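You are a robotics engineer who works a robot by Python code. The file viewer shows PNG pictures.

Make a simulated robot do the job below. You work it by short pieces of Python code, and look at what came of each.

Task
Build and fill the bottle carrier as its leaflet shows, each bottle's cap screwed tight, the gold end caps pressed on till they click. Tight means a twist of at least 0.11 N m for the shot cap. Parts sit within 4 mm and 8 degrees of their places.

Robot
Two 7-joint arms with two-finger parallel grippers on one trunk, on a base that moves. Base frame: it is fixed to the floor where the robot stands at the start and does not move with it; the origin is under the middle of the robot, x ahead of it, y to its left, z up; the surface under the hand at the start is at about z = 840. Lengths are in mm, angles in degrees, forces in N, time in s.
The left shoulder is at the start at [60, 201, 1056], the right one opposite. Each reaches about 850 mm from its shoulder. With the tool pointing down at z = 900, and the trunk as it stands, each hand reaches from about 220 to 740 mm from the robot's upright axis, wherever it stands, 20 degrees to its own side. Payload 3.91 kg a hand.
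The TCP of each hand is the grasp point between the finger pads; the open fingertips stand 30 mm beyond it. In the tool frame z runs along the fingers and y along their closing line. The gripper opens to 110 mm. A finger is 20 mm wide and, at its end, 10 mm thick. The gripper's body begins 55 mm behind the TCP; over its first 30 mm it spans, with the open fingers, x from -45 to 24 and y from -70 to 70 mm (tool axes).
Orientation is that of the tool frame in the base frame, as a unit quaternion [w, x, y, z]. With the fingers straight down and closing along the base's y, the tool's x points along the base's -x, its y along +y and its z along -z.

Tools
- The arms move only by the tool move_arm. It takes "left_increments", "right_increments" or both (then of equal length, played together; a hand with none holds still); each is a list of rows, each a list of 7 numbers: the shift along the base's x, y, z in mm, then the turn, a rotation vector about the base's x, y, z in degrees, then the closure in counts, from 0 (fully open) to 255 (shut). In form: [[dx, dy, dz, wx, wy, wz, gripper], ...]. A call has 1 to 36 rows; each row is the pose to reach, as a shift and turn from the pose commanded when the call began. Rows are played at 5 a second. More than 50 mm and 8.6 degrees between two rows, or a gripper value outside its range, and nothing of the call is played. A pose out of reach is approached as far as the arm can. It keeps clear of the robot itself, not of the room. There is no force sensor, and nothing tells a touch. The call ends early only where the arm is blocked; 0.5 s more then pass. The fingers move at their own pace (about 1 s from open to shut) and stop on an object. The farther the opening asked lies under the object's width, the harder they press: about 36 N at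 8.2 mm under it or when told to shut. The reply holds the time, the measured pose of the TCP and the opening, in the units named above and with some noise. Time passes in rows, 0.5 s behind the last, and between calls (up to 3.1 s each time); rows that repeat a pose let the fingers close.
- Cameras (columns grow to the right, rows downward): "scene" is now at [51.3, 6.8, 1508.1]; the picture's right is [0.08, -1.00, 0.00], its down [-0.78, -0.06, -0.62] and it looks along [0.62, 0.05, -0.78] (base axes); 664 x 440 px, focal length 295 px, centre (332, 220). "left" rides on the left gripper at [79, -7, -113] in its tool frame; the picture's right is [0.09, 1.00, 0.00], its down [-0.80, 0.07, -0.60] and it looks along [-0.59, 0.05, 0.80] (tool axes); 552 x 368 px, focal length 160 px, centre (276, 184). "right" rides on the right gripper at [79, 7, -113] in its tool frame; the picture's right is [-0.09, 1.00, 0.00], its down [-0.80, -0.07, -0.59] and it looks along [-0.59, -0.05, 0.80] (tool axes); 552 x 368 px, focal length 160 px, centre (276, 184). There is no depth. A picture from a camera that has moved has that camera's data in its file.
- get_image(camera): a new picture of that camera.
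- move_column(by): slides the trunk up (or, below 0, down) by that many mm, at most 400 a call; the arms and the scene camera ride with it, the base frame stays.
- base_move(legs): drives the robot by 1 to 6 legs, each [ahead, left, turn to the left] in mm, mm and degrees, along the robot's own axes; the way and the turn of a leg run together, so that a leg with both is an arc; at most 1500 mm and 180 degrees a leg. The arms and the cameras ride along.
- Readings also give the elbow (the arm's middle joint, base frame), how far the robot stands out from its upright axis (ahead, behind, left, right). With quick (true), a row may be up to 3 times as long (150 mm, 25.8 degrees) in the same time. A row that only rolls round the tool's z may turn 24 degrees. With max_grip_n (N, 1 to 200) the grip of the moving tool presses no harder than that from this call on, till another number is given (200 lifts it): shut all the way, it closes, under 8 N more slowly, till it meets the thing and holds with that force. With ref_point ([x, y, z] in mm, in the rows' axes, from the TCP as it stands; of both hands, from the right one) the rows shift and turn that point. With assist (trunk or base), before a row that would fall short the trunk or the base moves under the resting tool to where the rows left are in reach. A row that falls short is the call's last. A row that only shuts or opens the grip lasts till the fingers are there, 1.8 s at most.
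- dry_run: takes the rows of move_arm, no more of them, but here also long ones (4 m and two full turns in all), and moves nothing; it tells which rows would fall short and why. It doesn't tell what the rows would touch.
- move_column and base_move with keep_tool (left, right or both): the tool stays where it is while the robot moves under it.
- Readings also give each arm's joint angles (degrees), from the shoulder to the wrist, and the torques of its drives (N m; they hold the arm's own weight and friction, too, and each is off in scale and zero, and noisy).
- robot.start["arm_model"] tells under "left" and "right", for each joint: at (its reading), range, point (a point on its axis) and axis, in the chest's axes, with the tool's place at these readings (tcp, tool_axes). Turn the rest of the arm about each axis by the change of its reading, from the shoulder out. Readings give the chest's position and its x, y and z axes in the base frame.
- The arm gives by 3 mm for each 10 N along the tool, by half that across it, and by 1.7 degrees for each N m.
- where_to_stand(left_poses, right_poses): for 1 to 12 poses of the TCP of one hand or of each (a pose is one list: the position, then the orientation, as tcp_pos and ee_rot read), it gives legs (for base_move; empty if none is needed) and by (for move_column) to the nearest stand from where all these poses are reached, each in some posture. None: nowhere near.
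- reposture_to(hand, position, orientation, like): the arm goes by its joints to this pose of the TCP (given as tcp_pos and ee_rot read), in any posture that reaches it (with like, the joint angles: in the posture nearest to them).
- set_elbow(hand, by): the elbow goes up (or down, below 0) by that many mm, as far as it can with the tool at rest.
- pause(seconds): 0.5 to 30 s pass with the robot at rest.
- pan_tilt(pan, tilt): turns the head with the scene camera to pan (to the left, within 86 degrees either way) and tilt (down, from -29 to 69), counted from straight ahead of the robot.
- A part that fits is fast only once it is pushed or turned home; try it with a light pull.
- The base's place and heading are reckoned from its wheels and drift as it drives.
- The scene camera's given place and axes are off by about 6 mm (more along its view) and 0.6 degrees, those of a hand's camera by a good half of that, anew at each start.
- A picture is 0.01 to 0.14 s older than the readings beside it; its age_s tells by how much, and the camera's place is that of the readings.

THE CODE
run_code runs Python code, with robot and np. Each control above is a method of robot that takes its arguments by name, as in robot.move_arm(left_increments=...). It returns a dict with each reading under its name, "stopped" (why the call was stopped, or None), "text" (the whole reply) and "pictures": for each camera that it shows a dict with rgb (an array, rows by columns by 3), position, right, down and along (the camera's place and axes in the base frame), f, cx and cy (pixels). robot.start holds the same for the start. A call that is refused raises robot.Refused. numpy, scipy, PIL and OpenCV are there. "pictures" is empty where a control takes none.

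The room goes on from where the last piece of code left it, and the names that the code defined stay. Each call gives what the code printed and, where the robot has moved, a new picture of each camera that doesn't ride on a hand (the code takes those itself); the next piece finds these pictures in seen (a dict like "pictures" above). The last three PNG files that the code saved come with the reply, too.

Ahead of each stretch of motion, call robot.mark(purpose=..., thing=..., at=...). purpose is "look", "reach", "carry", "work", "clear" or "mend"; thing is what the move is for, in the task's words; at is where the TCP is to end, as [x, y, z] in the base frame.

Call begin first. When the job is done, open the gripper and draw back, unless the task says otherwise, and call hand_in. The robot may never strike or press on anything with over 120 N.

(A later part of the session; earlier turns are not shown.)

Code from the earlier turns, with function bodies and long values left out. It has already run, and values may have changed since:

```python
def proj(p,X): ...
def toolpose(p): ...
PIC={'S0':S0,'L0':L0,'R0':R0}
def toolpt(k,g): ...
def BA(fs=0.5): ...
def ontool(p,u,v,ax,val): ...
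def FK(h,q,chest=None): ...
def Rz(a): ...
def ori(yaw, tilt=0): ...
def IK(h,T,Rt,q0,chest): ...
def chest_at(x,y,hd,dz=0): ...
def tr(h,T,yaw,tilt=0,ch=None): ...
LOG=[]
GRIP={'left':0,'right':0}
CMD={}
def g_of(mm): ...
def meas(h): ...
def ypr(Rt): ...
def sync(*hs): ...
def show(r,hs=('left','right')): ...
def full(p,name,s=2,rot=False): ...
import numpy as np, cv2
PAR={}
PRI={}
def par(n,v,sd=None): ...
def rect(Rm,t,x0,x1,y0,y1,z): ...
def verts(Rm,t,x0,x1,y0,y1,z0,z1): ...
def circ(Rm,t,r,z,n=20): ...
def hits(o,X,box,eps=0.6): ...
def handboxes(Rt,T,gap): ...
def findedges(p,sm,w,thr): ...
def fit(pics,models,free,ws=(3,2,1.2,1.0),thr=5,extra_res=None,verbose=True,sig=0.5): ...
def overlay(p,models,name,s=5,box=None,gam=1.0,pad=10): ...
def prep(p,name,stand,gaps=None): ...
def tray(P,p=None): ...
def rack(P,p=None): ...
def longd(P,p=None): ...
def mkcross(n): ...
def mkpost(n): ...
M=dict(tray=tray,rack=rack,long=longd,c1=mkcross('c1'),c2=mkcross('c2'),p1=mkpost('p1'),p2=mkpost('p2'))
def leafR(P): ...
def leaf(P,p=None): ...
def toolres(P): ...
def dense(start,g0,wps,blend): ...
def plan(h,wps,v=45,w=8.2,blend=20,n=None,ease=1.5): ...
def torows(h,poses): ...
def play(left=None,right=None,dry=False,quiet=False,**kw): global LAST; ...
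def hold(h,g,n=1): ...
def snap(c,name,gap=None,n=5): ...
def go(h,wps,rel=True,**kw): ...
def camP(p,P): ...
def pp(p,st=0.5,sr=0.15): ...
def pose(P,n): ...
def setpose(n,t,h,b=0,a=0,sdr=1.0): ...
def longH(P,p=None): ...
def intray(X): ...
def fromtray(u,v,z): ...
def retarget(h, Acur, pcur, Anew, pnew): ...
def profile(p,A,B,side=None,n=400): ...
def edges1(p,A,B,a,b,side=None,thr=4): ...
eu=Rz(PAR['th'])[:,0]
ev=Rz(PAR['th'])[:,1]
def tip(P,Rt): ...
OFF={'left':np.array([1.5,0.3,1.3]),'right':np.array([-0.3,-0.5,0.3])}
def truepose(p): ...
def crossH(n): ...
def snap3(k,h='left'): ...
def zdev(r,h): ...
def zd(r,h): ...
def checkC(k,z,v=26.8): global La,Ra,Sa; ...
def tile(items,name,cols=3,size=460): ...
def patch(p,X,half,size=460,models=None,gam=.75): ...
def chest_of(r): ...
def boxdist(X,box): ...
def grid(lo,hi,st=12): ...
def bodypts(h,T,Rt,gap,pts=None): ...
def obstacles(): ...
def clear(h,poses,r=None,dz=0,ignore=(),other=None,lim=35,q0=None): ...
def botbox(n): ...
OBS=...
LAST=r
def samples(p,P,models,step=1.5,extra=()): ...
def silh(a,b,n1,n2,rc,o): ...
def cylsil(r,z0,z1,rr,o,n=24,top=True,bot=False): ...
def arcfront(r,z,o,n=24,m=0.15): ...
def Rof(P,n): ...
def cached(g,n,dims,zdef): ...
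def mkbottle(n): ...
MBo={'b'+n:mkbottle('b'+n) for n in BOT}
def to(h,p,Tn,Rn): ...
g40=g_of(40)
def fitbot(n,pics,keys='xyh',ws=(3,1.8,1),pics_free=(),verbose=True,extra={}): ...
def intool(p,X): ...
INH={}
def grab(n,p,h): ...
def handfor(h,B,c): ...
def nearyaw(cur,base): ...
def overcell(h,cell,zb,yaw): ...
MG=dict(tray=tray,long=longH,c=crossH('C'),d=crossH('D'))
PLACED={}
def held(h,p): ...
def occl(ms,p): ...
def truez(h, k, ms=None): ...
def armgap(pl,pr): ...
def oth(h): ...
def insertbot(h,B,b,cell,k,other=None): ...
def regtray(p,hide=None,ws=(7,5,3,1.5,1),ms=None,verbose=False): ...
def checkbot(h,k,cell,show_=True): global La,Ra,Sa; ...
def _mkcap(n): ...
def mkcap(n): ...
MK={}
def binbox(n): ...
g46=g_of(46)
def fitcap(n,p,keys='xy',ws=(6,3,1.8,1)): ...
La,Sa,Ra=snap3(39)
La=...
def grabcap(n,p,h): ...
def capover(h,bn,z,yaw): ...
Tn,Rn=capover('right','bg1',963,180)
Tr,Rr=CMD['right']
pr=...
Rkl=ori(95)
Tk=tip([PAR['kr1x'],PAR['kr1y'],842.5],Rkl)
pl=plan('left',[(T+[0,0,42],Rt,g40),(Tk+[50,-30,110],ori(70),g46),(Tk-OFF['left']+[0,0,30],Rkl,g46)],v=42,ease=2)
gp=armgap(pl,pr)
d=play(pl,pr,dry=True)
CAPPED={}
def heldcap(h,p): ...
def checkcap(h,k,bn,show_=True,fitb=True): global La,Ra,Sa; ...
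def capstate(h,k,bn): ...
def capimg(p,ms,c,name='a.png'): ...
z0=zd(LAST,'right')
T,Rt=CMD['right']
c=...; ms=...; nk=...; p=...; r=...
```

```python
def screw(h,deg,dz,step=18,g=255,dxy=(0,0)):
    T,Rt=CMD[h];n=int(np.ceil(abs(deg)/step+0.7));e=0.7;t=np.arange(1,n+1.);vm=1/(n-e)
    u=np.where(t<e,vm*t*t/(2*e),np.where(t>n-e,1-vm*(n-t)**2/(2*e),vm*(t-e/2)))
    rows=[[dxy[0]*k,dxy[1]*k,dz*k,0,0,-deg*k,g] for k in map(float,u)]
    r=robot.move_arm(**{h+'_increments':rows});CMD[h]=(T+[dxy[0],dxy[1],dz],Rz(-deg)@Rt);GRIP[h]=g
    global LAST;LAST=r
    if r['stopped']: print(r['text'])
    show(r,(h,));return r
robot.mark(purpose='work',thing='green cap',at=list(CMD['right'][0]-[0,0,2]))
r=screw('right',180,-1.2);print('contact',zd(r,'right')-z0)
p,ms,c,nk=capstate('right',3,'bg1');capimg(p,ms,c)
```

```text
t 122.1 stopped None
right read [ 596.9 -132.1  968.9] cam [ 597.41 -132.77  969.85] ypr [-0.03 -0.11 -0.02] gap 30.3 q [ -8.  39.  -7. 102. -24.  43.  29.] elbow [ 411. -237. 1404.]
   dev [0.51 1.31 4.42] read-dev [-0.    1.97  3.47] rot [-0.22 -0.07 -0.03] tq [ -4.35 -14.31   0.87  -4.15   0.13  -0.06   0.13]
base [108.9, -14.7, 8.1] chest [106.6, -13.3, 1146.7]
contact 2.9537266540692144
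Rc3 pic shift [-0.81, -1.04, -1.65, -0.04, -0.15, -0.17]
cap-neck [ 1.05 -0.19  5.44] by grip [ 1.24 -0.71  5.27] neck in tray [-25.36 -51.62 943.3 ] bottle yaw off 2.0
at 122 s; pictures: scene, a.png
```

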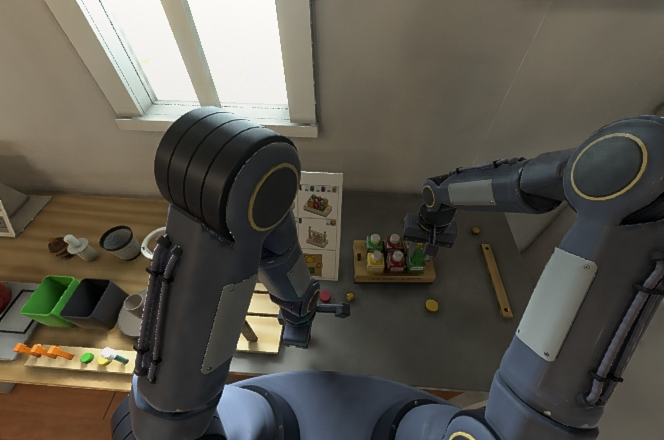

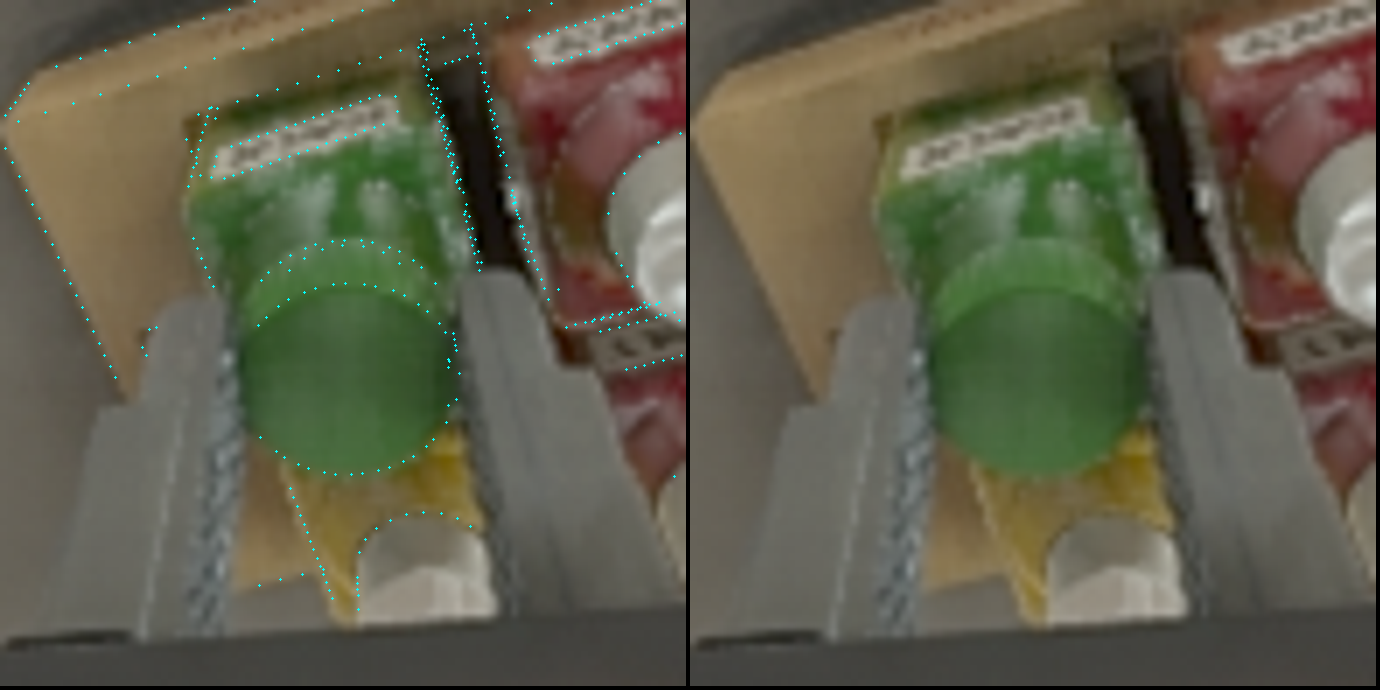

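```python
r=screw('right',120,0,step=15);print('contact',zd(r,'right')-z0)
p,ms,c,nk=capstate('right',4,'bg1');capimg(p,ms,c)
print([(l['right_joint angles'][6],l['right_joint torques'][6]) for l in LOG[-30:]])
```

```text
t 124.2 stopped None
right read [ 594.8 -133.3  969.4] cam [ 595.42 -133.54  967.28] ypr [-119.94   -0.27   -0.05] gap 30.3 q [-29.  44. -36. 102.   6.  40. 124.] elbow [ 394. -149. 1413.]
   dev [-1.49  0.53  1.84] read-dev [-2.1   0.77  3.97] rot [-0.07  0.33  0.06] tq [ -4.65 -14.49  -0.67  -4.52   0.19   0.     0.13]
base [108.9, -14.6, 8.1] chest [106.8, -12.2, 1144.7]
contact 1.9154944806606409
Rc4 pic shift [0.84, -0.41, -0.44, -0.07, -0.53, -0.17]
cap-neck [-0.25  0.17  4.25] by grip [-0.49 -0.03  3.9 ] neck in tray [-25.25 -52.41 943.3 ] bottle yaw off -1.1
[(-13.8, 0.08), (-13.8, 0.04), (-13.9, -0.01), (-13.8, 0.06), (-13.8, 0.04), (-14.0, 0.06), (-25.4, 0.12), (-14.5, 0.0), (-14.6, 0.09), (58.7, -0.03), (61.0, 0.13), (-11.8, 0.07), (-11.6, 0.02), (-11.2, 0.04), (39.7, -0.02), (41.3, 0.14), (-18.1, -0.04), (-27.7, -0.03), (-27.1, 0.12), (-98.5, 0.1), (-95.7, 0.07), (-95.5, 0.04), (-95.5, -0.02), (-95.5, 0.01), (-95.5, 0.03), (-130.4, 0.01), (-130.4, 0.04), (-130.1, 0.09), (29.2, 0.13), (124.4, 0.13)]
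at 124 s; pictures: scene, a.png
```

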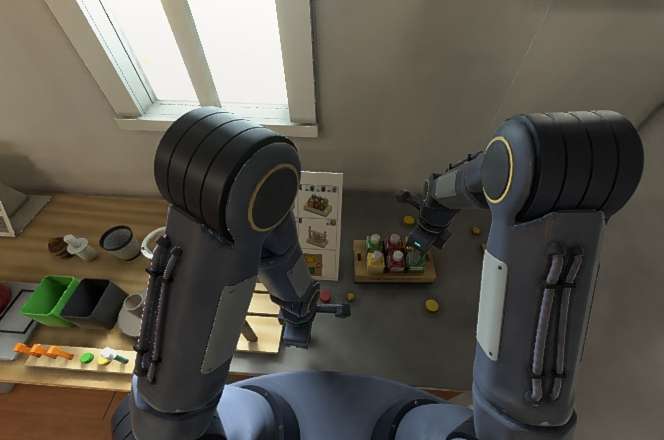

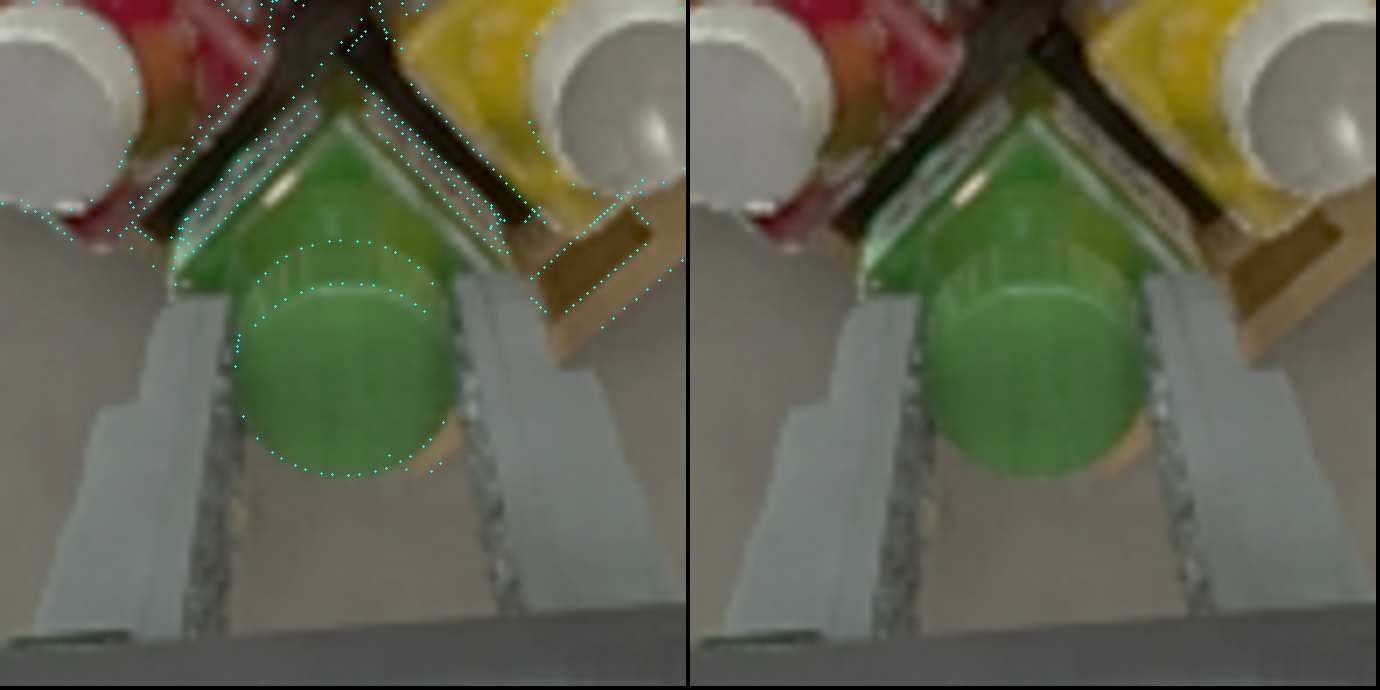

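```python
r=screw('right',45,0,step=10);print('contact',zd(r,'right')-z0)
p,ms,c,nk=capstate('right',5,'bg1');capimg(p,ms,c)
```

```text
t 125.8 stopped None
right read [ 594.6 -133.2  969. ] cam [ 594.83 -132.51  967.47] ypr [-164.94   -0.19   -0.02] gap 30.3 q [-36.  49. -47. 102.  21.  42. 158.] elbow [ 391. -107. 1404.]
   dev [-2.07  1.56  2.03] read-dev [-2.3   0.87  3.57] rot [0.18 0.21 0.06] tq [ -3.42 -14.53  -1.98  -4.8    0.06   0.     0.1 ]
base [108.9, -14.7, 8.1] chest [106.8, -12.0, 1144.7]
contact 1.8099819601186482
Rc5 pic shift [1.29, -1.68, -0.72, -0.31, -0.64, 0.08]
cap-neck [-1.77 -0.66  3.96] by grip [-2.01 -0.82  3.81] neck in tray [-23.67 -51.67 943.3 ] bottle yaw off 0.2
at 126 s; pictures: scene, a.png
```

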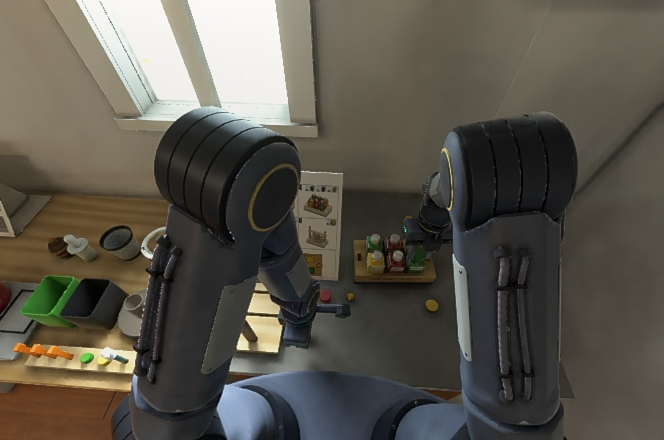

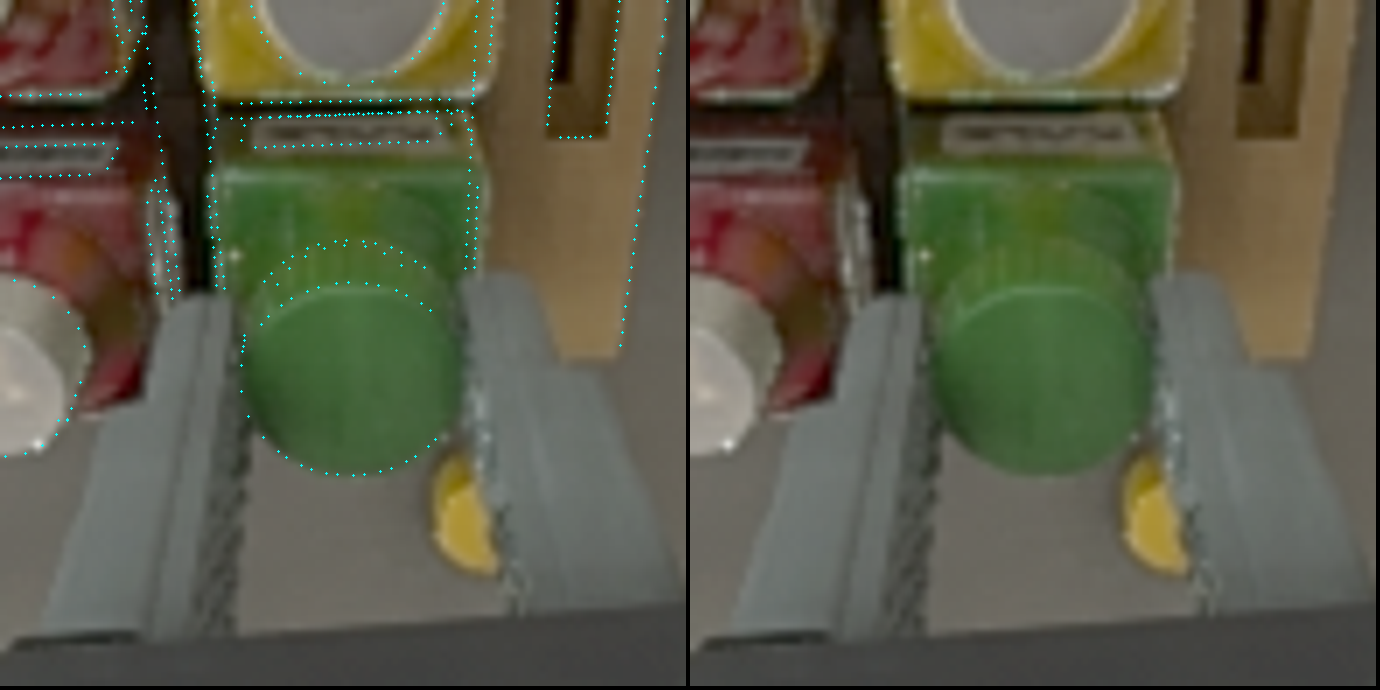

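```python
g38=g_of(38)
T,Rt=CMD['right'];r=play(right=[(T+[0,0,2],Rt,g38)]*2,quiet=True);print(r['right_finger_gap'])
r=screw('right',-270,0,step=23,g=g38)
p,ms,c,nk=capstate('right',6,'bg1');print('cap in tool',intool(p,c));capimg(p,ms,c)
```

```text
38.5
t 129.5 stopped None
right read [ 596.9 -133.5  968.4] cam [ 595.87 -132.04  968.06] ypr [105.2   -0.25  -0.02] gap 38.5 q [  9.  40.  16. 102. -41.  49. -63.] elbow [ 419. -294. 1382.]
   dev [-1.03  2.03  0.62] read-dev [-0.    0.57  0.97] rot [ 0.27 -0.17  0.2 ] tq [ -4.2  -19.59   2.17  -4.99   0.03   0.23   0.02]
base [108.9, -14.7, 8.1] chest [107.2, -12.6, 1144.7]
Rc6 pic shift [0.13, -0.21, -1.47, -0.98, -0.21, -0.13]
cap-neck [-0.92  1.89  3.84] by grip [-0.82  1.78  3.65] neck in tray [-24.27 -51.97 943.3 ] bottle yaw off -2.1
cap in tool [-0.67 -0.34 19.44]
at 130 s; pictures: scene, a.png
```

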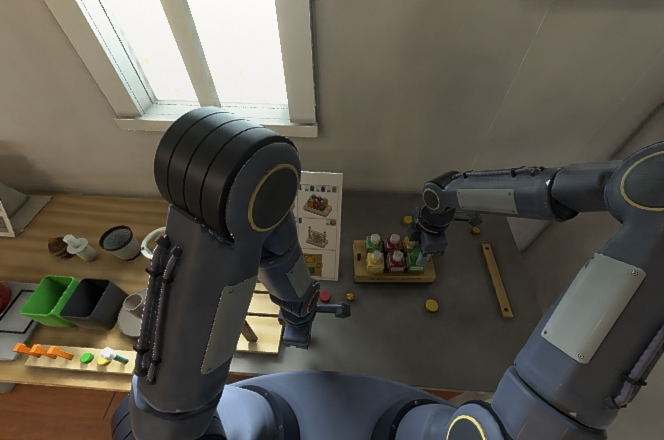

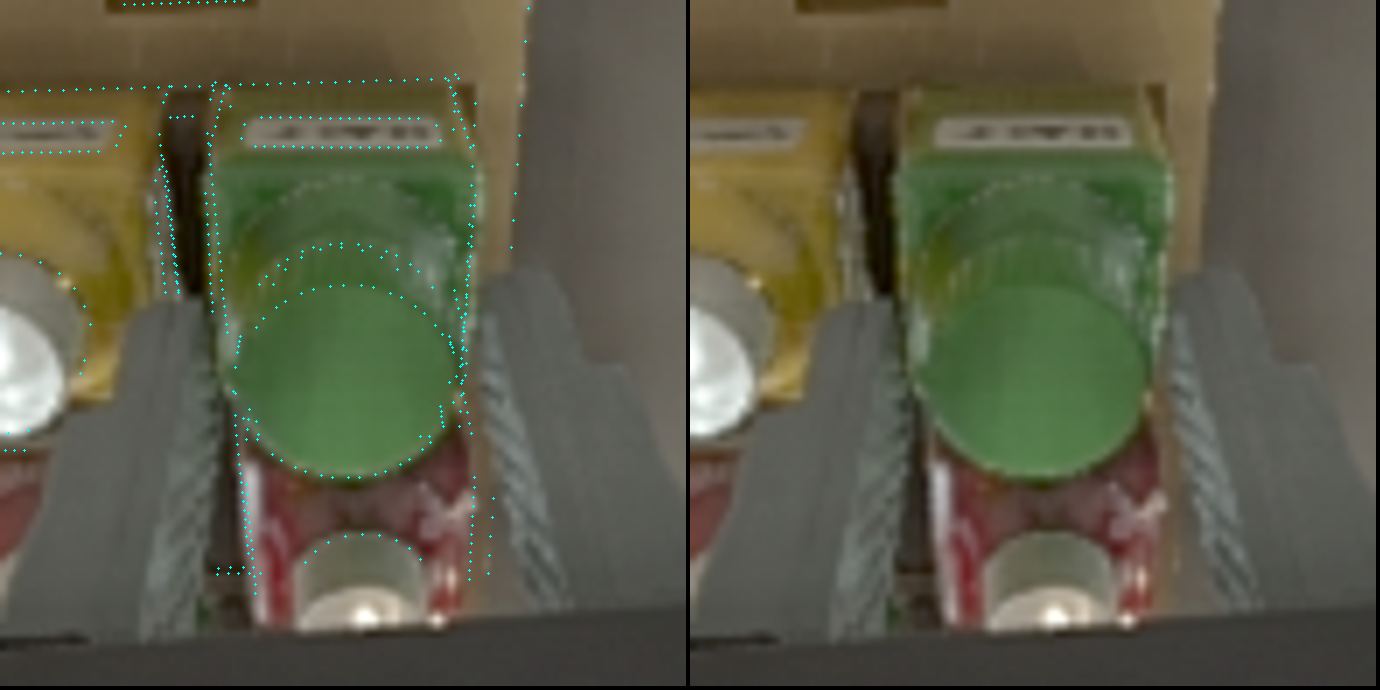

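```python
r=play(right=hold('right',255),quiet=True);print(r['right_finger_gap'],r['right_joint torques'])
for i in range(4):
    r=screw('right',60,-0.6,step=15)
    if r['right_joint torques'][6]>0.22: break
p,ms,c,nk=capstate('right',7,'bg1');print('cap in tool',intool(p,c));capimg(p,ms,c)
```

```text
30.1 [-4.77, -17.68, 2.1, -4.27, 0.07, 0.16, 0.06]
t 132.4 stopped None
right read [ 596.9 -133.5  968.3] cam [ 597.15 -131.67  967.51] ypr [45.03 -0.15  0.04] gap 30.1 q [ -0.  39.   4. 102. -32.  45. -10.] elbow [ 412. -260. 1394.]
   dev [0.25 2.4  0.67] read-dev [-0.    0.57  1.47] rot [-0.03 -0.2   0.03] tq [ -4.08 -16.88   1.78  -4.41   0.03   0.12  -0.04]
base [108.9, -14.7, 8.1] chest [107.2, -12.7, 1144.5]
t 133.9 stopped None
right read [ 598.1 -133.3  966.6] cam [ 596.6  -133.    967.13] ypr [-15.03  -0.18   0.17] gap 30.1 q [-11.  39. -11. 102. -20.  41.  41.] elbow [ 405. -222. 1407.]
   dev [-0.3   1.07  0.9 ] read-dev [1.2  0.77 0.37] rot [-0.08 -0.13 -0.03] tq [ -3.44 -17.3    0.55  -4.61  -0.05   0.22  -0.01]
base [108.9, -14.7, 8.1] chest [107.1, -12.4, 1144.5]
t 135.3 stopped None
right read [ 598.3 -133.3  966.1] cam [ 597.52 -134.27  967.38] ypr [-75.29  -0.06   0.06] gap 30.1 q [-23.  42. -27. 102.  -4.  40.  88.] elbow [ 402. -177. 1412.]
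   dev [ 0.61 -0.2   1.74] read-dev [1.4  0.77 0.47] rot [-0.06  0.14 -0.29] tq [ -3.88 -14.68  -0.87  -5.39   0.02  -0.03   0.15]
base [108.9, -14.7, 8.1] chest [106.7, -12.1, 1144.6]
t 136.7 stopped None
right read [ 595.5 -133.7  965.1] cam [ 593.77 -132.9   965.13] ypr [-134.52   -0.21   -0.24] gap 30.2 q [-32.  46. -41. 102.  13.  41. 134.] elbow [ 394. -131. 1407.]
   dev [-3.13  1.17  0.09] read-dev [-1.4   0.37  0.07] rot [0.19 0.44 0.48] tq [ -3.97 -17.73  -1.73  -6.03  -0.05   0.     0.25]
base [108.9, -14.6, 8.1] chest [107.7, -11.0, 1146.5]
Rc7 pic shift [1.66, -0.74, -0.33, -0.42, 0.2, -0.31]
cap-neck [-1.6   1.03  2.11] by grip [-2.01  0.68  1.87] neck in tray [-24.98 -52.75 943.3 ] bottle yaw off -2.8
cap in tool [-0.01 -0.36 19.39]
at 137 s; pictures: scene, a.png
```

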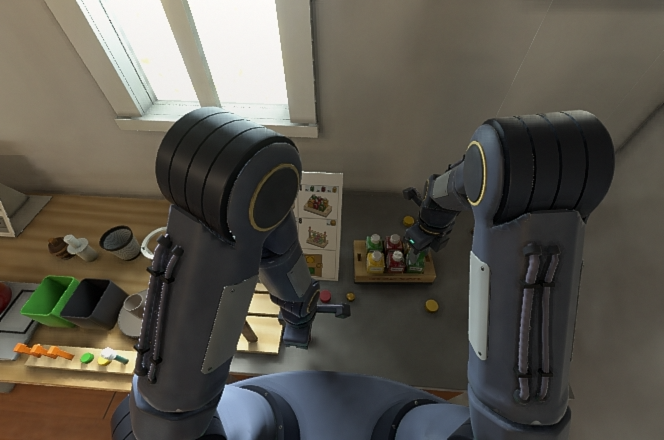

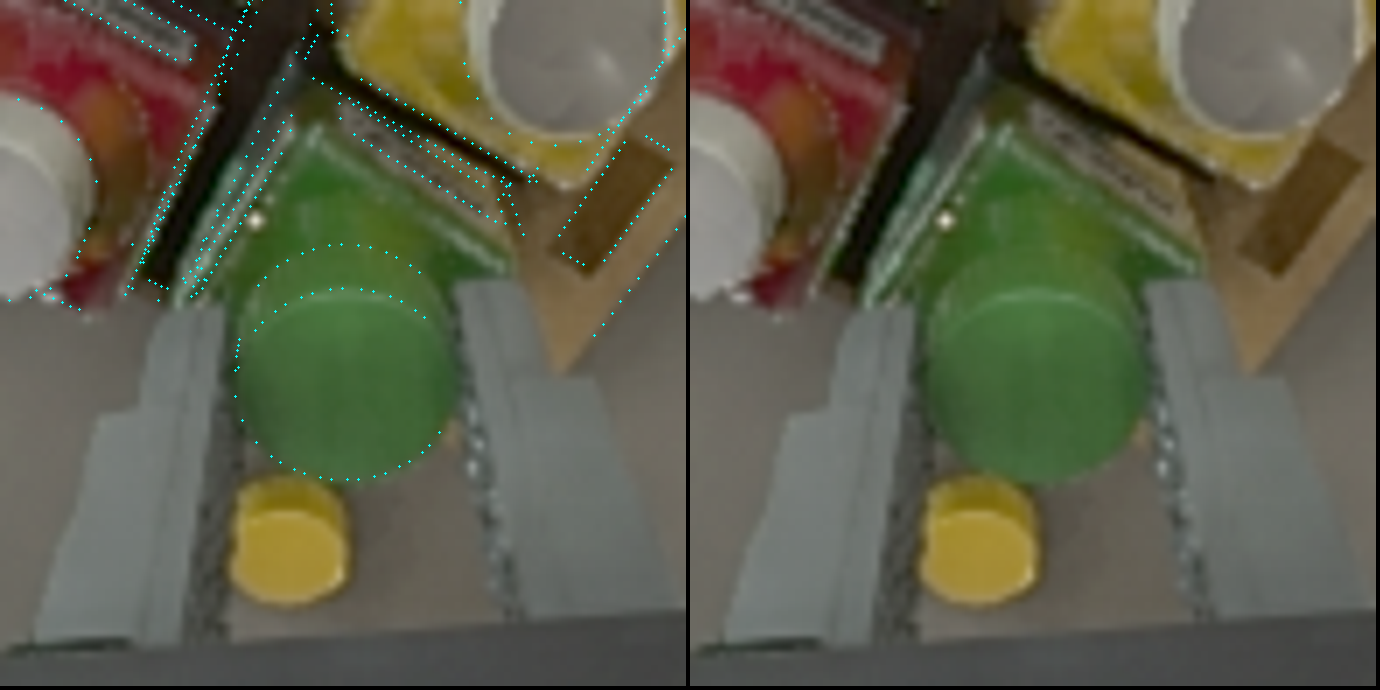

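```python
r=screw('right',15,0,step=6)
tq=[r['right_joint torques'][6]]
for i in range(2):
    r=robot.pause(seconds=0.5);tq.append(r['right_joint torques'][6])
print(tq)
p,ms,c,nk=capstate('right',8,'bg1');print('cap in tool',intool(p,c));capimg(p,ms,c)
print('idle',np.mean([l['right_joint torques'][6] for l in LOG[:45]]),np.std([l['right_joint torques'][6] for l in LOG[:45]]),'left idle',np.mean([l['left_joint torques'][6] for l in LOG]),np.std([l['left_joint torques'][6] for l in LOG]))
```

```text
t 138.2 stopped None
right read [ 596.5 -131.6  965.6] cam [ 594.93 -133.02  965.78] ypr [-149.7    -0.34   -0.1 ] gap 30.2 q [-35.  48. -45. 102.  18.  41. 146.] elbow [ 392. -116. 1406.]
   dev [-1.98  1.05  0.75] read-dev [-0.4   2.47  0.57] rot [0.12 0.41 0.3 ] tq [ -3.39 -17.61  -2.65  -6.99  -0.09  -0.47   0.31]
base [108.9, -14.6, 8.1] chest [107.6, -10.8, 1146.5]
[0.31, 0.32, 0.35]
Rc8 pic shift [0.79, -0.55, -0.99, -0.11, -0.54, -0.49]
cap-neck [-1.2  -0.41  2.12] by grip [-1.01 -0.32  1.96] neck in tray [-25.09 -51.53 943.3 ] bottle yaw off 0.6
cap in tool [-0.75 -0.42 19.47]
idle 0.04066666666666667 0.040409019895177964 left idle 0.037894736842105266 0.021335814721801197
at 142 s; pictures: scene, a.png
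```

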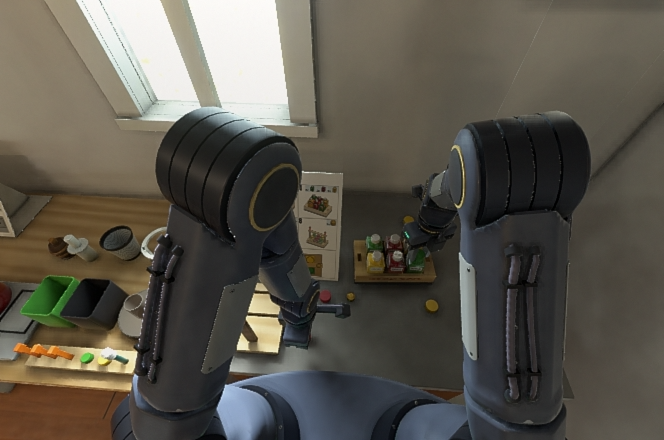

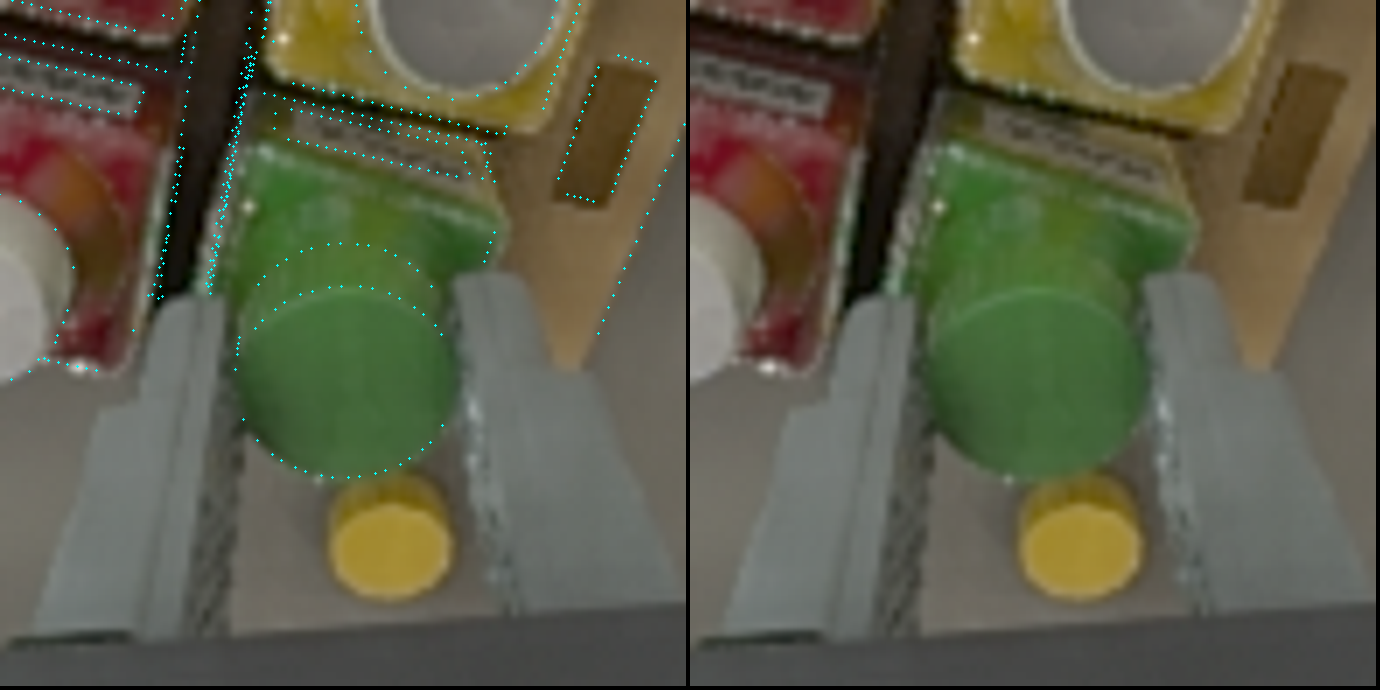

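```python
print(CMD, GRIP, OFF)
print(list(PIC.keys())[-20:])
print(INH.keys(), CAPPED.keys(), PLACED.keys(), MK.keys(), M.keys(), MG.keys())
La,Sa,Ra=snap3(45)
```

```text
{'left': (array([363.69, 109.24, 901.5 ]), array([[ 0.09, -1.  ,  0.  ],
       [-1.  , -0.09,  0.  ],
       [ 0.  ,  0.  , -1.  ]])), 'right': (array([ 596.9 , -134.07,  965.03]), array([[ 0.87,  0.5 ,  0.  ],
       [ 0.5 , -0.87, -0.  ],
       [-0.  ,  0.  , -1.  ]]))} {'left': 148, 'right': 255} {'left': array([1.5, 0.5, 1. ]), 'right': array([-0.5,  0. ,  0.5])}
['R39', 'L40', 'L41', 'L42', 'S42', 'R42', 'L43', 'S43', 'R43', 'L44', 'S44', 'R44', 'Rc1', 'Rc2', 'Rc3', 'Rc4', 'Rc5', 'Rc6', 'Rc7', 'Rc8']
dict_keys(['right']) dict_keys([]) dict_keys(['br2', 'bg2', 'by1', 'by2', 'bg1', 'br1']) dict_keys(['kr1', 'kr2', 'ky1', 'kg1', 'ky2', 'kg2']) dict_keys(['tray', 'rack', 'long', 'c1', 'c2', 'p1', 'p2', 'leaf']) dict_keys(['tray', 'long', 'c', 'd'])
at 144 s; pictures: none, as the robot has not moved
```

```python
full(Sa,'a.png',2); full(Ra,'b.png',2); full(La,'c.png',2)
for n in PLACED: print(n, pose(PAR,n)[0] if False else [ (k,round(v,2)) for k,v in PAR.items() if k.startswith(n)])
```

```text
br2 [('br2x', 636.66), ('br2y', -71.88), ('br2h', 11.35), ('br2z', 943.3), ('br2b', 0), ('br2a', 0)]
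bg2 [('bg2x', 625.69), ('bg2y', -21.89), ('bg2h', -78.9), ('bg2z', 943.3), ('bg2b', 0), ('bg2a', 0)]
by1 [('by1x', 645.26), ('by1y', -124.25), ('by1h', 11.11), ('by1z', 943.3), ('by1b', 0), ('by1a', 0)]
by2 [('by2x', 573.63), ('by2y', -32.38), ('by2h', 12.22), ('by2z', 943.3), ('by2b', 0), ('by2a', 0)]
bg1 [('bg1x', 596.24), ('bg1y', -133.39), ('bg1h', 12.32), ('bg1z', 943.3), ('bg1b', 0), ('bg1a', 0)]
br1 [('br1x', 583.77), ('br1y', -83.69), ('br1h', 11.95), ('br1z', 943.3), ('br1b', 0), ('br1a', 0)]
at 144 s; pictures: a.png, b.png, c.png
```

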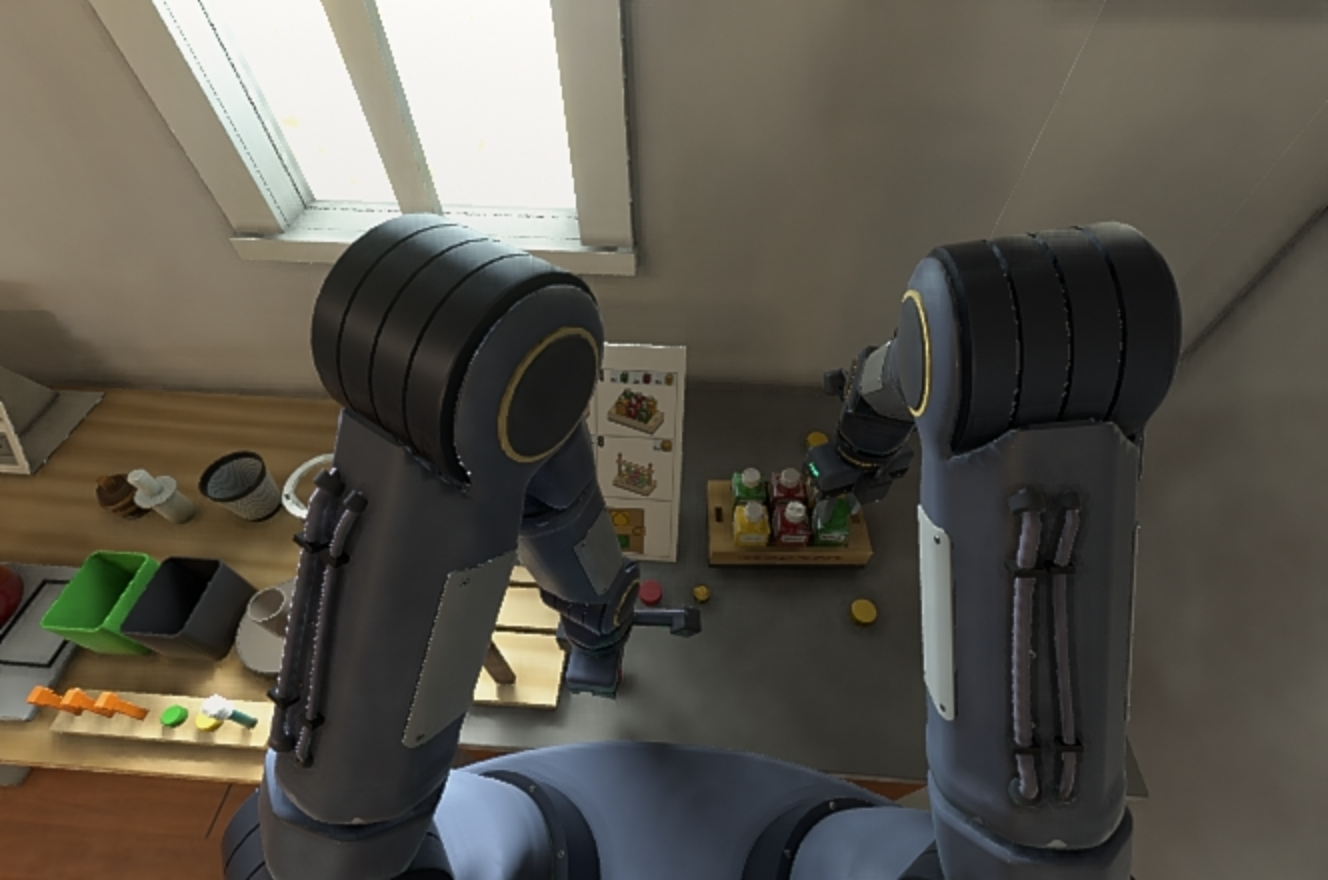

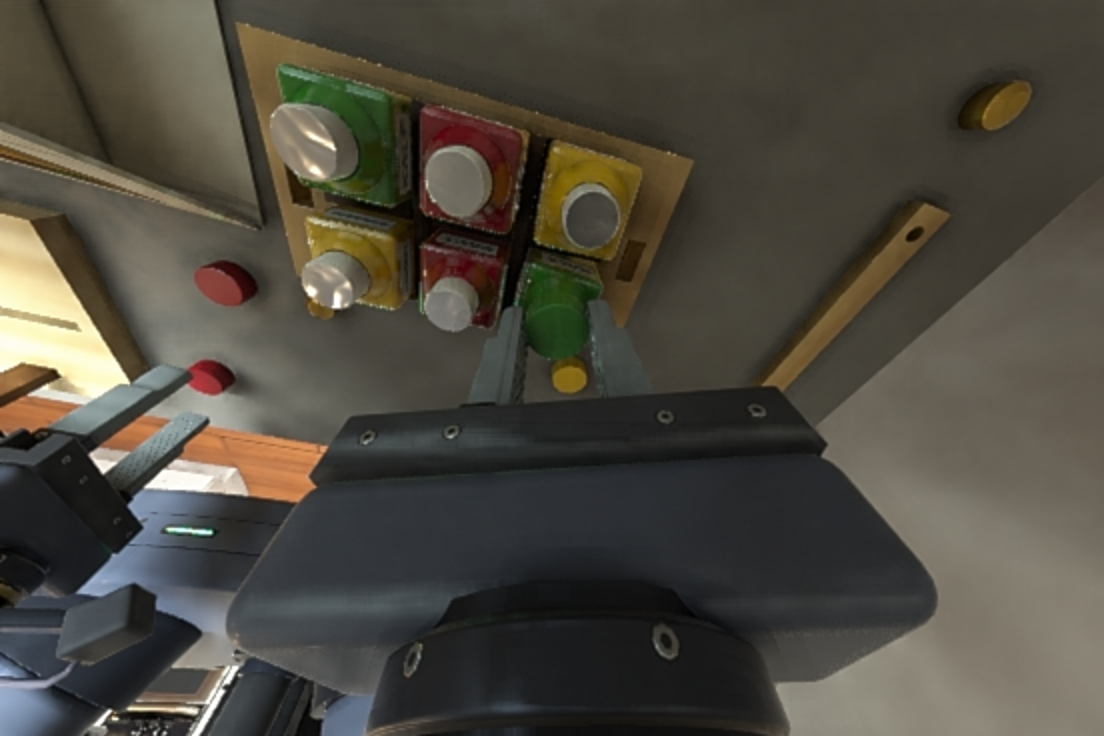

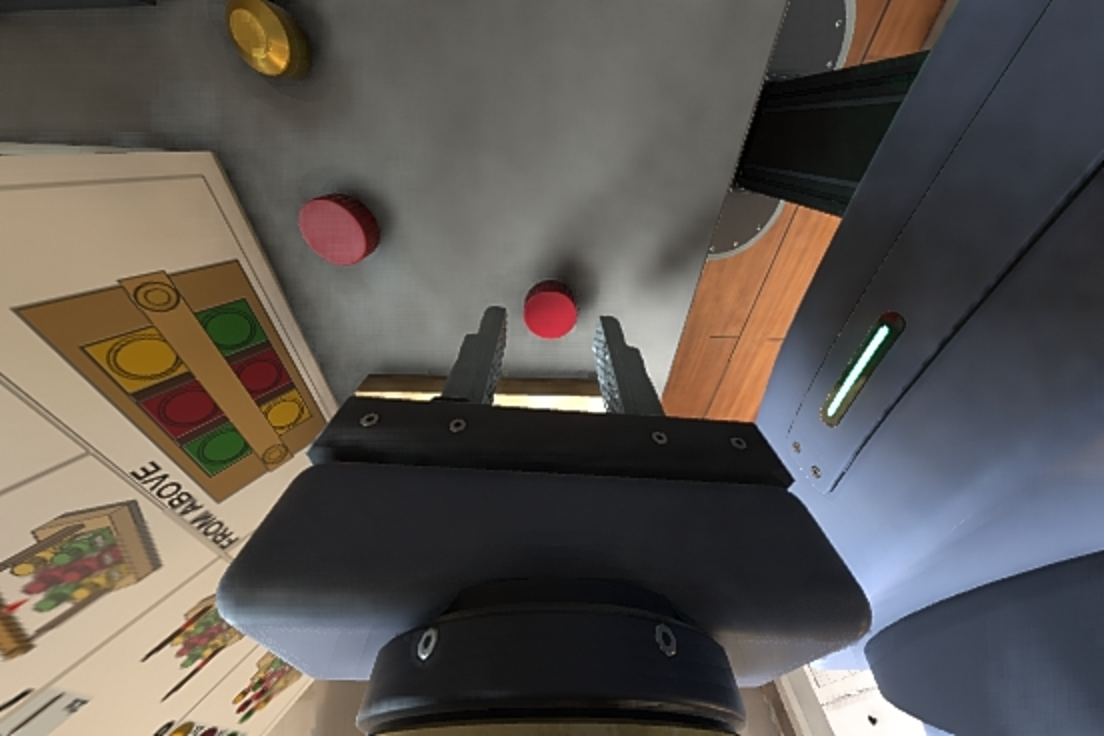

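```python
print(type(PLACED['bg1']), PLACED['bg1'])
print(Ra.keys())
try:
    m=PLACED['bg1'](PAR,Ra)
except Exception as e:
    print('err',e)
    try: m=PLACED['bg1'](PAR)
    except Exception as e2: print('err2',e2)
print(len(m)); 
for s in m[:12]: print(s)
print([ (k,round(v,2)) for k,v in PAR.items() if k[0] in 'BKb' and not k[:2] in ('br','bg','by')])
```

```text
<class 'function'> <function cached.<locals>.f at 0x7f0970ac9260>
dict_keys(['position', 'right', 'down', 'along', 'f', 'cx', 'cy', 'age_s', 'rgb', 'f32', 'sd', 'cam', 'reply', 'all', 'name', 'stand', 'Rt', 'T', 'gap', 'occ', 'Rc'])
2
[[[ 609.78 -109.51  856.38]
  [ 609.78 -109.51  916.32]]

 [[ 619.76 -145.89  916.39]
  [ 612.4  -112.21  916.39]]

 [[ 619.82 -145.88  855.04]
  [ 612.46 -112.2   855.04]]

 [[ 619.7  -143.85  899.28]
  [ 613.2  -114.09  899.28]]

 [[ 613.2  -114.09  899.28]
  [ 613.2  -114.09  914.04]]

 [[ 613.2  -114.09  914.04]
  [ 619.7  -143.85  914.04]]

 [[ 619.7  -143.85  914.04]
  [ 619.7  -143.85  899.28]]

 [[ 574.11 -117.3   856.38]
  [ 574.11 -117.3   916.32]]

 [[ 608.72 -109.74  917.15]
  [ 575.03 -117.1   917.15]]

 [[ 608.72 -109.74  855.61]
  [ 575.03 -117.1   855.61]]

 [[ 606.7  -109.92  899.28]
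  [ 576.94 -116.42  899.28]]

 [[ 576.94 -116.42  899.28]
  [ 576.94 -116.42  914.04]]

 [[ 576.94 -116.42  914.04]
  [ 606.7  -109.92  914.04]]

 [[ 606.7  -109.92  914.04]
  [ 606.7  -109.92  899.28]]

 [[ 583.55 -156.91  856.38]
  [ 583.55 -156.91  916.32]]

 [[ 572.9  -120.84  918.26]
  [ 580.26 -154.52  918.26]]

 [[ 572.77 -120.87  856.47]
  [ 580.13 -154.55  856.47]]

 [[ 572.77 -122.92  899.28]
  [ 579.27 -152.68  899.28]]

 [[ 579.27 -152.68  899.28]
  [ 579.27 -152.68  914.04]]

 [[ 579.27 -152.68  914.04]
  [ 572.77 -122.92  914.04]]

 [[ 572.77 -122.92  914.04]
  [ 572.77 -122.92  899.28]]

 [[ 619.52 -148.85  856.38]
  [ 619.52 -148.85  916.32]]

 [[ 583.74 -156.97  917.63]
  [ 617.43 -149.62  917.63]]

 [[ 583.75 -157.    855.96]
  [ 617.43 -149.65  855.96]]

 [[ 585.77 -156.86  899.28]
  [ 615.53 -150.36  899.28]]

 [[ 615.53 -150.36  899.28]
  [ 615.53 -150.36  914.04]]

 [[ 615.53 -150.36  914.04]
  [ 585.77 -156.86  914.04]]

 [[ 585.77 -156.86  914.04]
  [ 585.77 -156.86  899.28]]

 [[ 592.85 -122.39  930.26]
  [ 592.85 -122.39  941.91]]

 [[ 602.63 -142.95  930.26]
  [ 602.63 -142.95  941.91]]

 [[ 607.6  -132.14  941.31]
  [ 607.08 -129.79  941.31]]

 [[ 606.88 -129.24  941.29]
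  [ 605.78 -127.1   941.29]]

 [[ 605.46 -126.62  941.32]
  [ 603.83 -124.84  941.32]]

 [[ 603.41 -124.44  941.38]
  [ 601.38 -123.14  941.38]]

 [[ 600.86 -122.85  941.49]
  [ 598.56 -122.12  941.49]]

 [[ 597.98 -121.98  941.65]
  [ 595.57 -121.86  941.65]]

 [[ 594.96 -121.89  941.84]
  [ 592.61 -122.41  941.84]]

 [[ 592.03 -122.62  942.05]
  [ 589.89 -123.73  942.05]]

 [[ 589.41 -124.1   942.25]
  [ 587.63 -125.72  942.25]]

 [[ 587.29 -126.21  942.42]
  [ 585.98 -128.24  942.42]]

 [[ 585.79 -128.79  942.54]
  [ 585.06 -131.09  942.54]]

 [[ 585.   -131.66  942.62]
  [ 584.89 -134.06  942.62]]

 [[ 584.96 -134.62  942.67]
  [ 585.48 -136.97  942.67]]

 [[ 585.67 -137.49  942.68]
  [ 586.78 -139.63  942.68]]

 [[ 587.08 -140.09  942.66]
  [ 588.71 -141.87  942.66]]

 [[ 589.11 -142.26  942.61]
  [ 591.14 -143.56  942.61]]

 [[ 591.64 -143.85  942.51]
  [ 593.93 -144.58  942.51]]

 [[ 594.5  -144.74  942.38]
  [ 596.91 -144.85  942.38]]

 [[ 597.51 -144.85  942.2 ]
  [ 599.86 -144.34  942.2 ]]

 [[ 600.45 -144.16  942.  ]
  [ 602.59 -143.05  942.  ]]

 [[ 603.09 -142.7   941.79]
  [ 604.87 -141.08  941.79]]

 [[ 605.24 -140.59  941.61]
  [ 606.54 -138.57  941.61]]

 [[ 606.76 -138.01  941.46]
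  [ 607.49 -135.71  941.46]]

 [[ 607.56 -135.12  941.36]
  [ 607.67 -132.72  941.36]]

 [[ 607.73 -132.11  930.26]
  [ 607.22 -129.76  930.26]]

 [[ 607.01 -129.18  930.26]
  [ 605.9  -127.04  930.26]]

 [[ 605.55 -126.53  930.26]
  [ 603.93 -124.75  930.26]]

 [[ 603.46 -124.36  930.26]
  [ 601.43 -123.05  930.26]]

 [[ 600.88 -122.79  930.26]
  [ 598.58 -122.06  930.26]]

 [[ 597.98 -121.95  930.26]
  [ 595.57 -121.84  930.26]]

 [[ 594.96 -121.89  930.26]
  [ 592.61 -122.41  930.26]]

 [[ 592.03 -122.61  930.26]
  [ 589.89 -123.72  930.26]]

 [[ 589.38 -124.07  930.26]
  [ 587.6  -125.69  930.26]]

 [[ 587.21 -126.16  930.26]
  [ 585.9  -128.19  930.26]]

 [[ 585.64 -128.75  930.26]
  [ 584.91 -131.04  930.26]]

 [[ 584.8  -131.65  930.26]
  [ 584.69 -134.05  930.26]]

 [[ 584.74 -134.67  930.26]
  [ 585.26 -137.02  930.26]]

 [[ 585.46 -137.6   930.26]
  [ 586.57 -139.74  930.26]]

 [[ 586.92 -140.24  930.26]
  [ 588.54 -142.02  930.26]]

 [[ 589.01 -142.42  930.26]
  [ 591.04 -143.72  930.26]]

 [[ 591.6  -143.98  930.26]
  [ 593.89 -144.71  930.26]]

 [[ 594.5  -144.82  930.26]
  [ 596.9  -144.93  930.26]]

 [[ 597.51 -144.88  930.26]
  [ 599.87 -144.37  930.26]]

 [[ 600.45 -144.16  930.26]
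  [ 602.59 -143.05  930.26]]

 [[ 603.09 -142.7   930.26]
  [ 604.87 -141.08  930.26]]

 [[ 605.27 -140.61  930.26]
  [ 606.57 -138.58  930.26]]

 [[ 606.83 -138.03  930.26]
  [ 607.56 -135.73  930.26]]

 [[ 607.67 -135.13  930.26]
  [ 607.78 -132.72  930.26]]]
None
[('bw', 40.88), ('bsh', 906.24), ('bnr', 11.5), ('bnz', 930.22), ('bn0', 917.18), ('bch', 0.6), ('bnrr', 1.39)]
at 144 s; pictures: none, as the robot has not moved
```

```python
import cv2
from PIL import Image
def topview(p,z,name,u=(-65,65),v=(-115,115),s=5,gam=0.7,cells=True):
    q=camP(p,PAR)
    us=np.arange(u[1],u[0],-1/s); vs=np.arange(v[1],v[0],-1/s)
    U,V=np.meshgrid(us,vs,indexing='ij')
    c0=np.array(fromtray(0,0,z),float)
    X=c0[None,None,:]+U[...,None]*np.r_[eu[:2],0]+V[...,None]*np.r_[ev[:2],0]
    uv=proj(q,X.reshape(-1,3))[:,:2].reshape(U.shape+(2,)).astype(np.float32)
    src=p['f32'] if 'f32' in p else p['rgb'].astype(np.float32)
    im=cv2.remap(src,uv[...,0]-0.5*0,uv[...,1]-0.5*0,cv2.INTER_CUBIC)
    im=(np.clip(im/255,0,1)**gam*255).astype(np.uint8).copy()
    if cells:
        for cu in (26.2,-26.2):
            for cv_ in (-52.2,0,52.2):
                a=(int((v[1]-(cv_+20.4))*s),int((u[1]-(cu+20.4))*s)); b=(int((v[1]-(cv_-20.4))*s),int((u[1]-(cu-20.4))*s))
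                cv2.rectangle(im,a,b,(0,255,255),1)
    Image.fromarray(im).save(name); return im
print(eu,ev,Ra['f32'].max())
topview(Ra,917.2,'a.png');topview(Sa,917.2,'b.png');
```

```text
[0.98 0.2  0.  ] [-0.2   0.98  0.  ] 255.0
at 144 s; pictures: a.png, b.png
```

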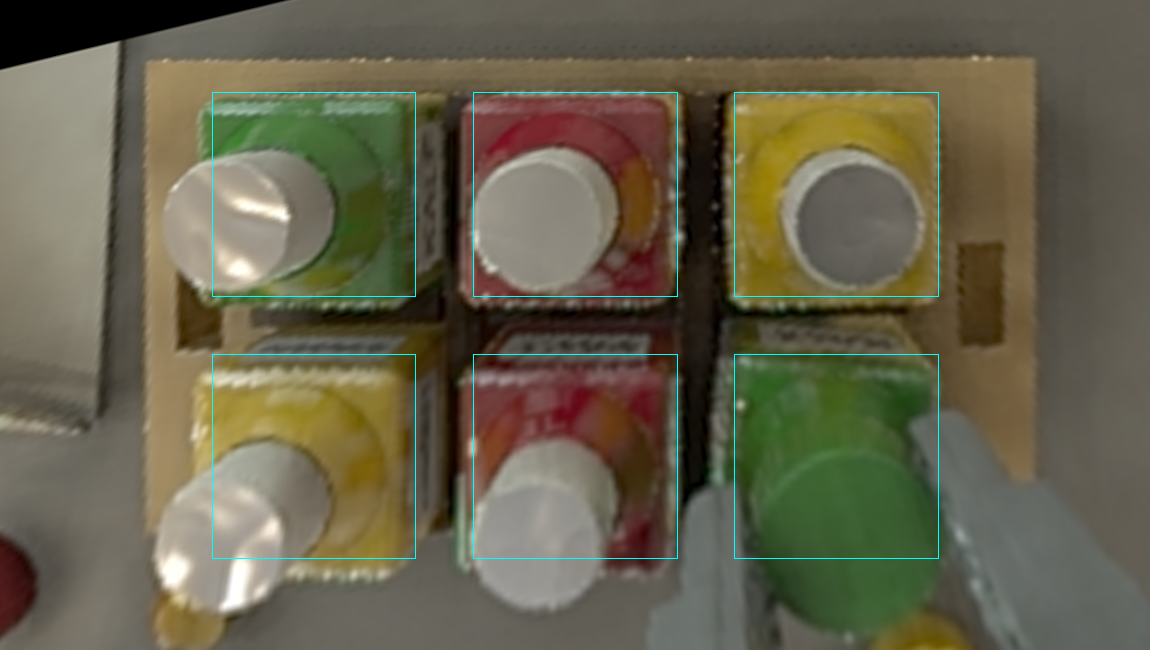

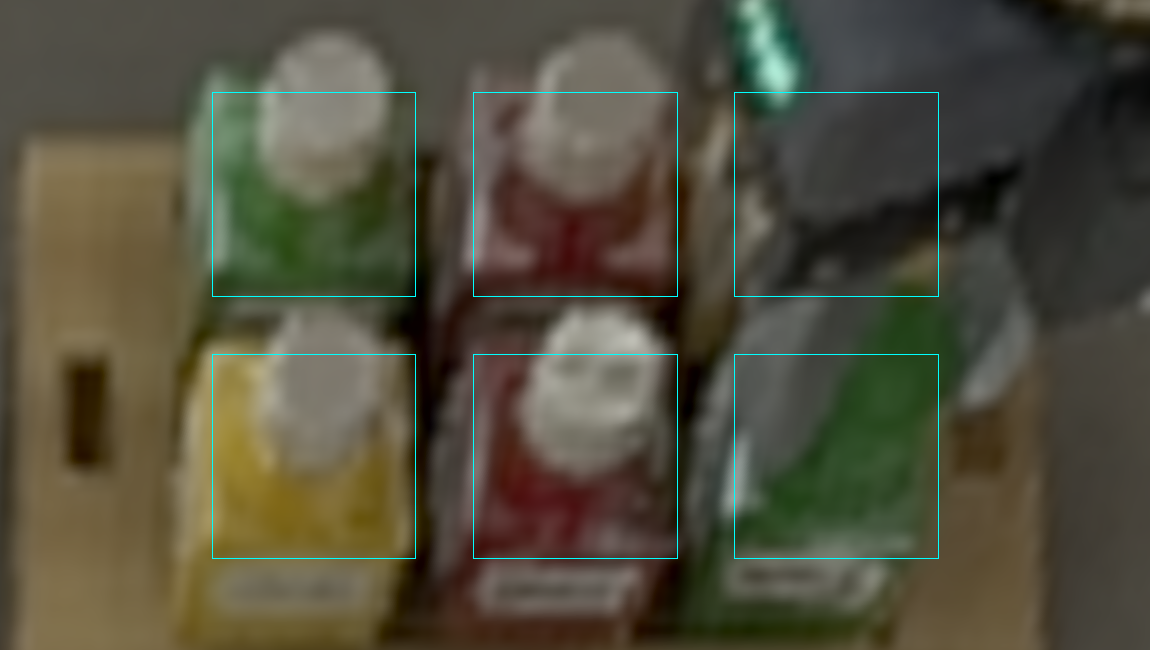

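```python
robot.mark(purpose='work',thing='near right green bottle, square it in its cell',at=[float(x) for x in CMD['right'][0]])
r=screw('right',-6,0.3,step=6)
print(r['text'][:900] if isinstance(r,dict) else r)
p=snap('right','R46')
topview(p,917.2,'a.png');
```

```text
t 145.4 stopped None
right read [ 598.  -133.2  966.9] cam [ 596.19 -133.78  966.83] ypr [-144.04   -0.31    0.07] gap 30.2 q [-34.  48. -44. 102.  16.  41. 141.] elbow [ 393. -120. 1407.]
   dev [-0.72  0.3   1.49] read-dev [1.1  0.87 1.57] rot [-0.05  0.3  -0.04] tq [ -4.74 -18.04  -1.63  -5.14  -0.04   0.09   0.  ]
base [108.9, -14.7, 8.1] chest [107.9, -11.1, 1146.5]
time_s: 145.4
left_tcp_pos: [366.3, 110.2, 901.6]
left_ee_rot: [-0.001, 0.736, -0.677, -0.003]
left_finger_gap: 46.0
left_joint angles: [-47.3, 49.7, -24.4, 135.6, 5.3, 7.6, 110.6]
left_joint torques: [-2.58, -7.93, -0.18, -1.46, 0.06, -0.12, 0.01]
left_elbow: [323.7, 117.1, 1416.9]
right_tcp_pos: [598.0, -133.2, 966.9]
right_ee_rot: [0.002, 0.951, 0.309, -0.002]
right_finger_gap: 30.2
right_joint angles: [-33.8, 47.7, -43.5, 102.1, 15.9, 41.0, 141.1]
right_joint torques: [-4.74, -18.04, -1.63, -5.14, -0.04, 0.09, 0.0]
right_elbow: [392.6, -120.3, 1407.2]
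right joints allow a turn about the tool's z of: [60.0, -360.0]
trunk travel left (down, up): [-590.0, 0.0]
robot x, y, heading: [108.9, -14.7, 8.1]
stands out: [568.0, 287.0, 299.0, 298.0]
chest position: [107.9, -11.1, 1146.5]
chest axes: [[0.9899, 0.1416, -0.0019], [-0.1416, 0.9899, 0.0003], [0.0019, 0.0, 1.0]]
head pan, tilt: [4.6,
at 145 s; pictures: scene, a.png
```

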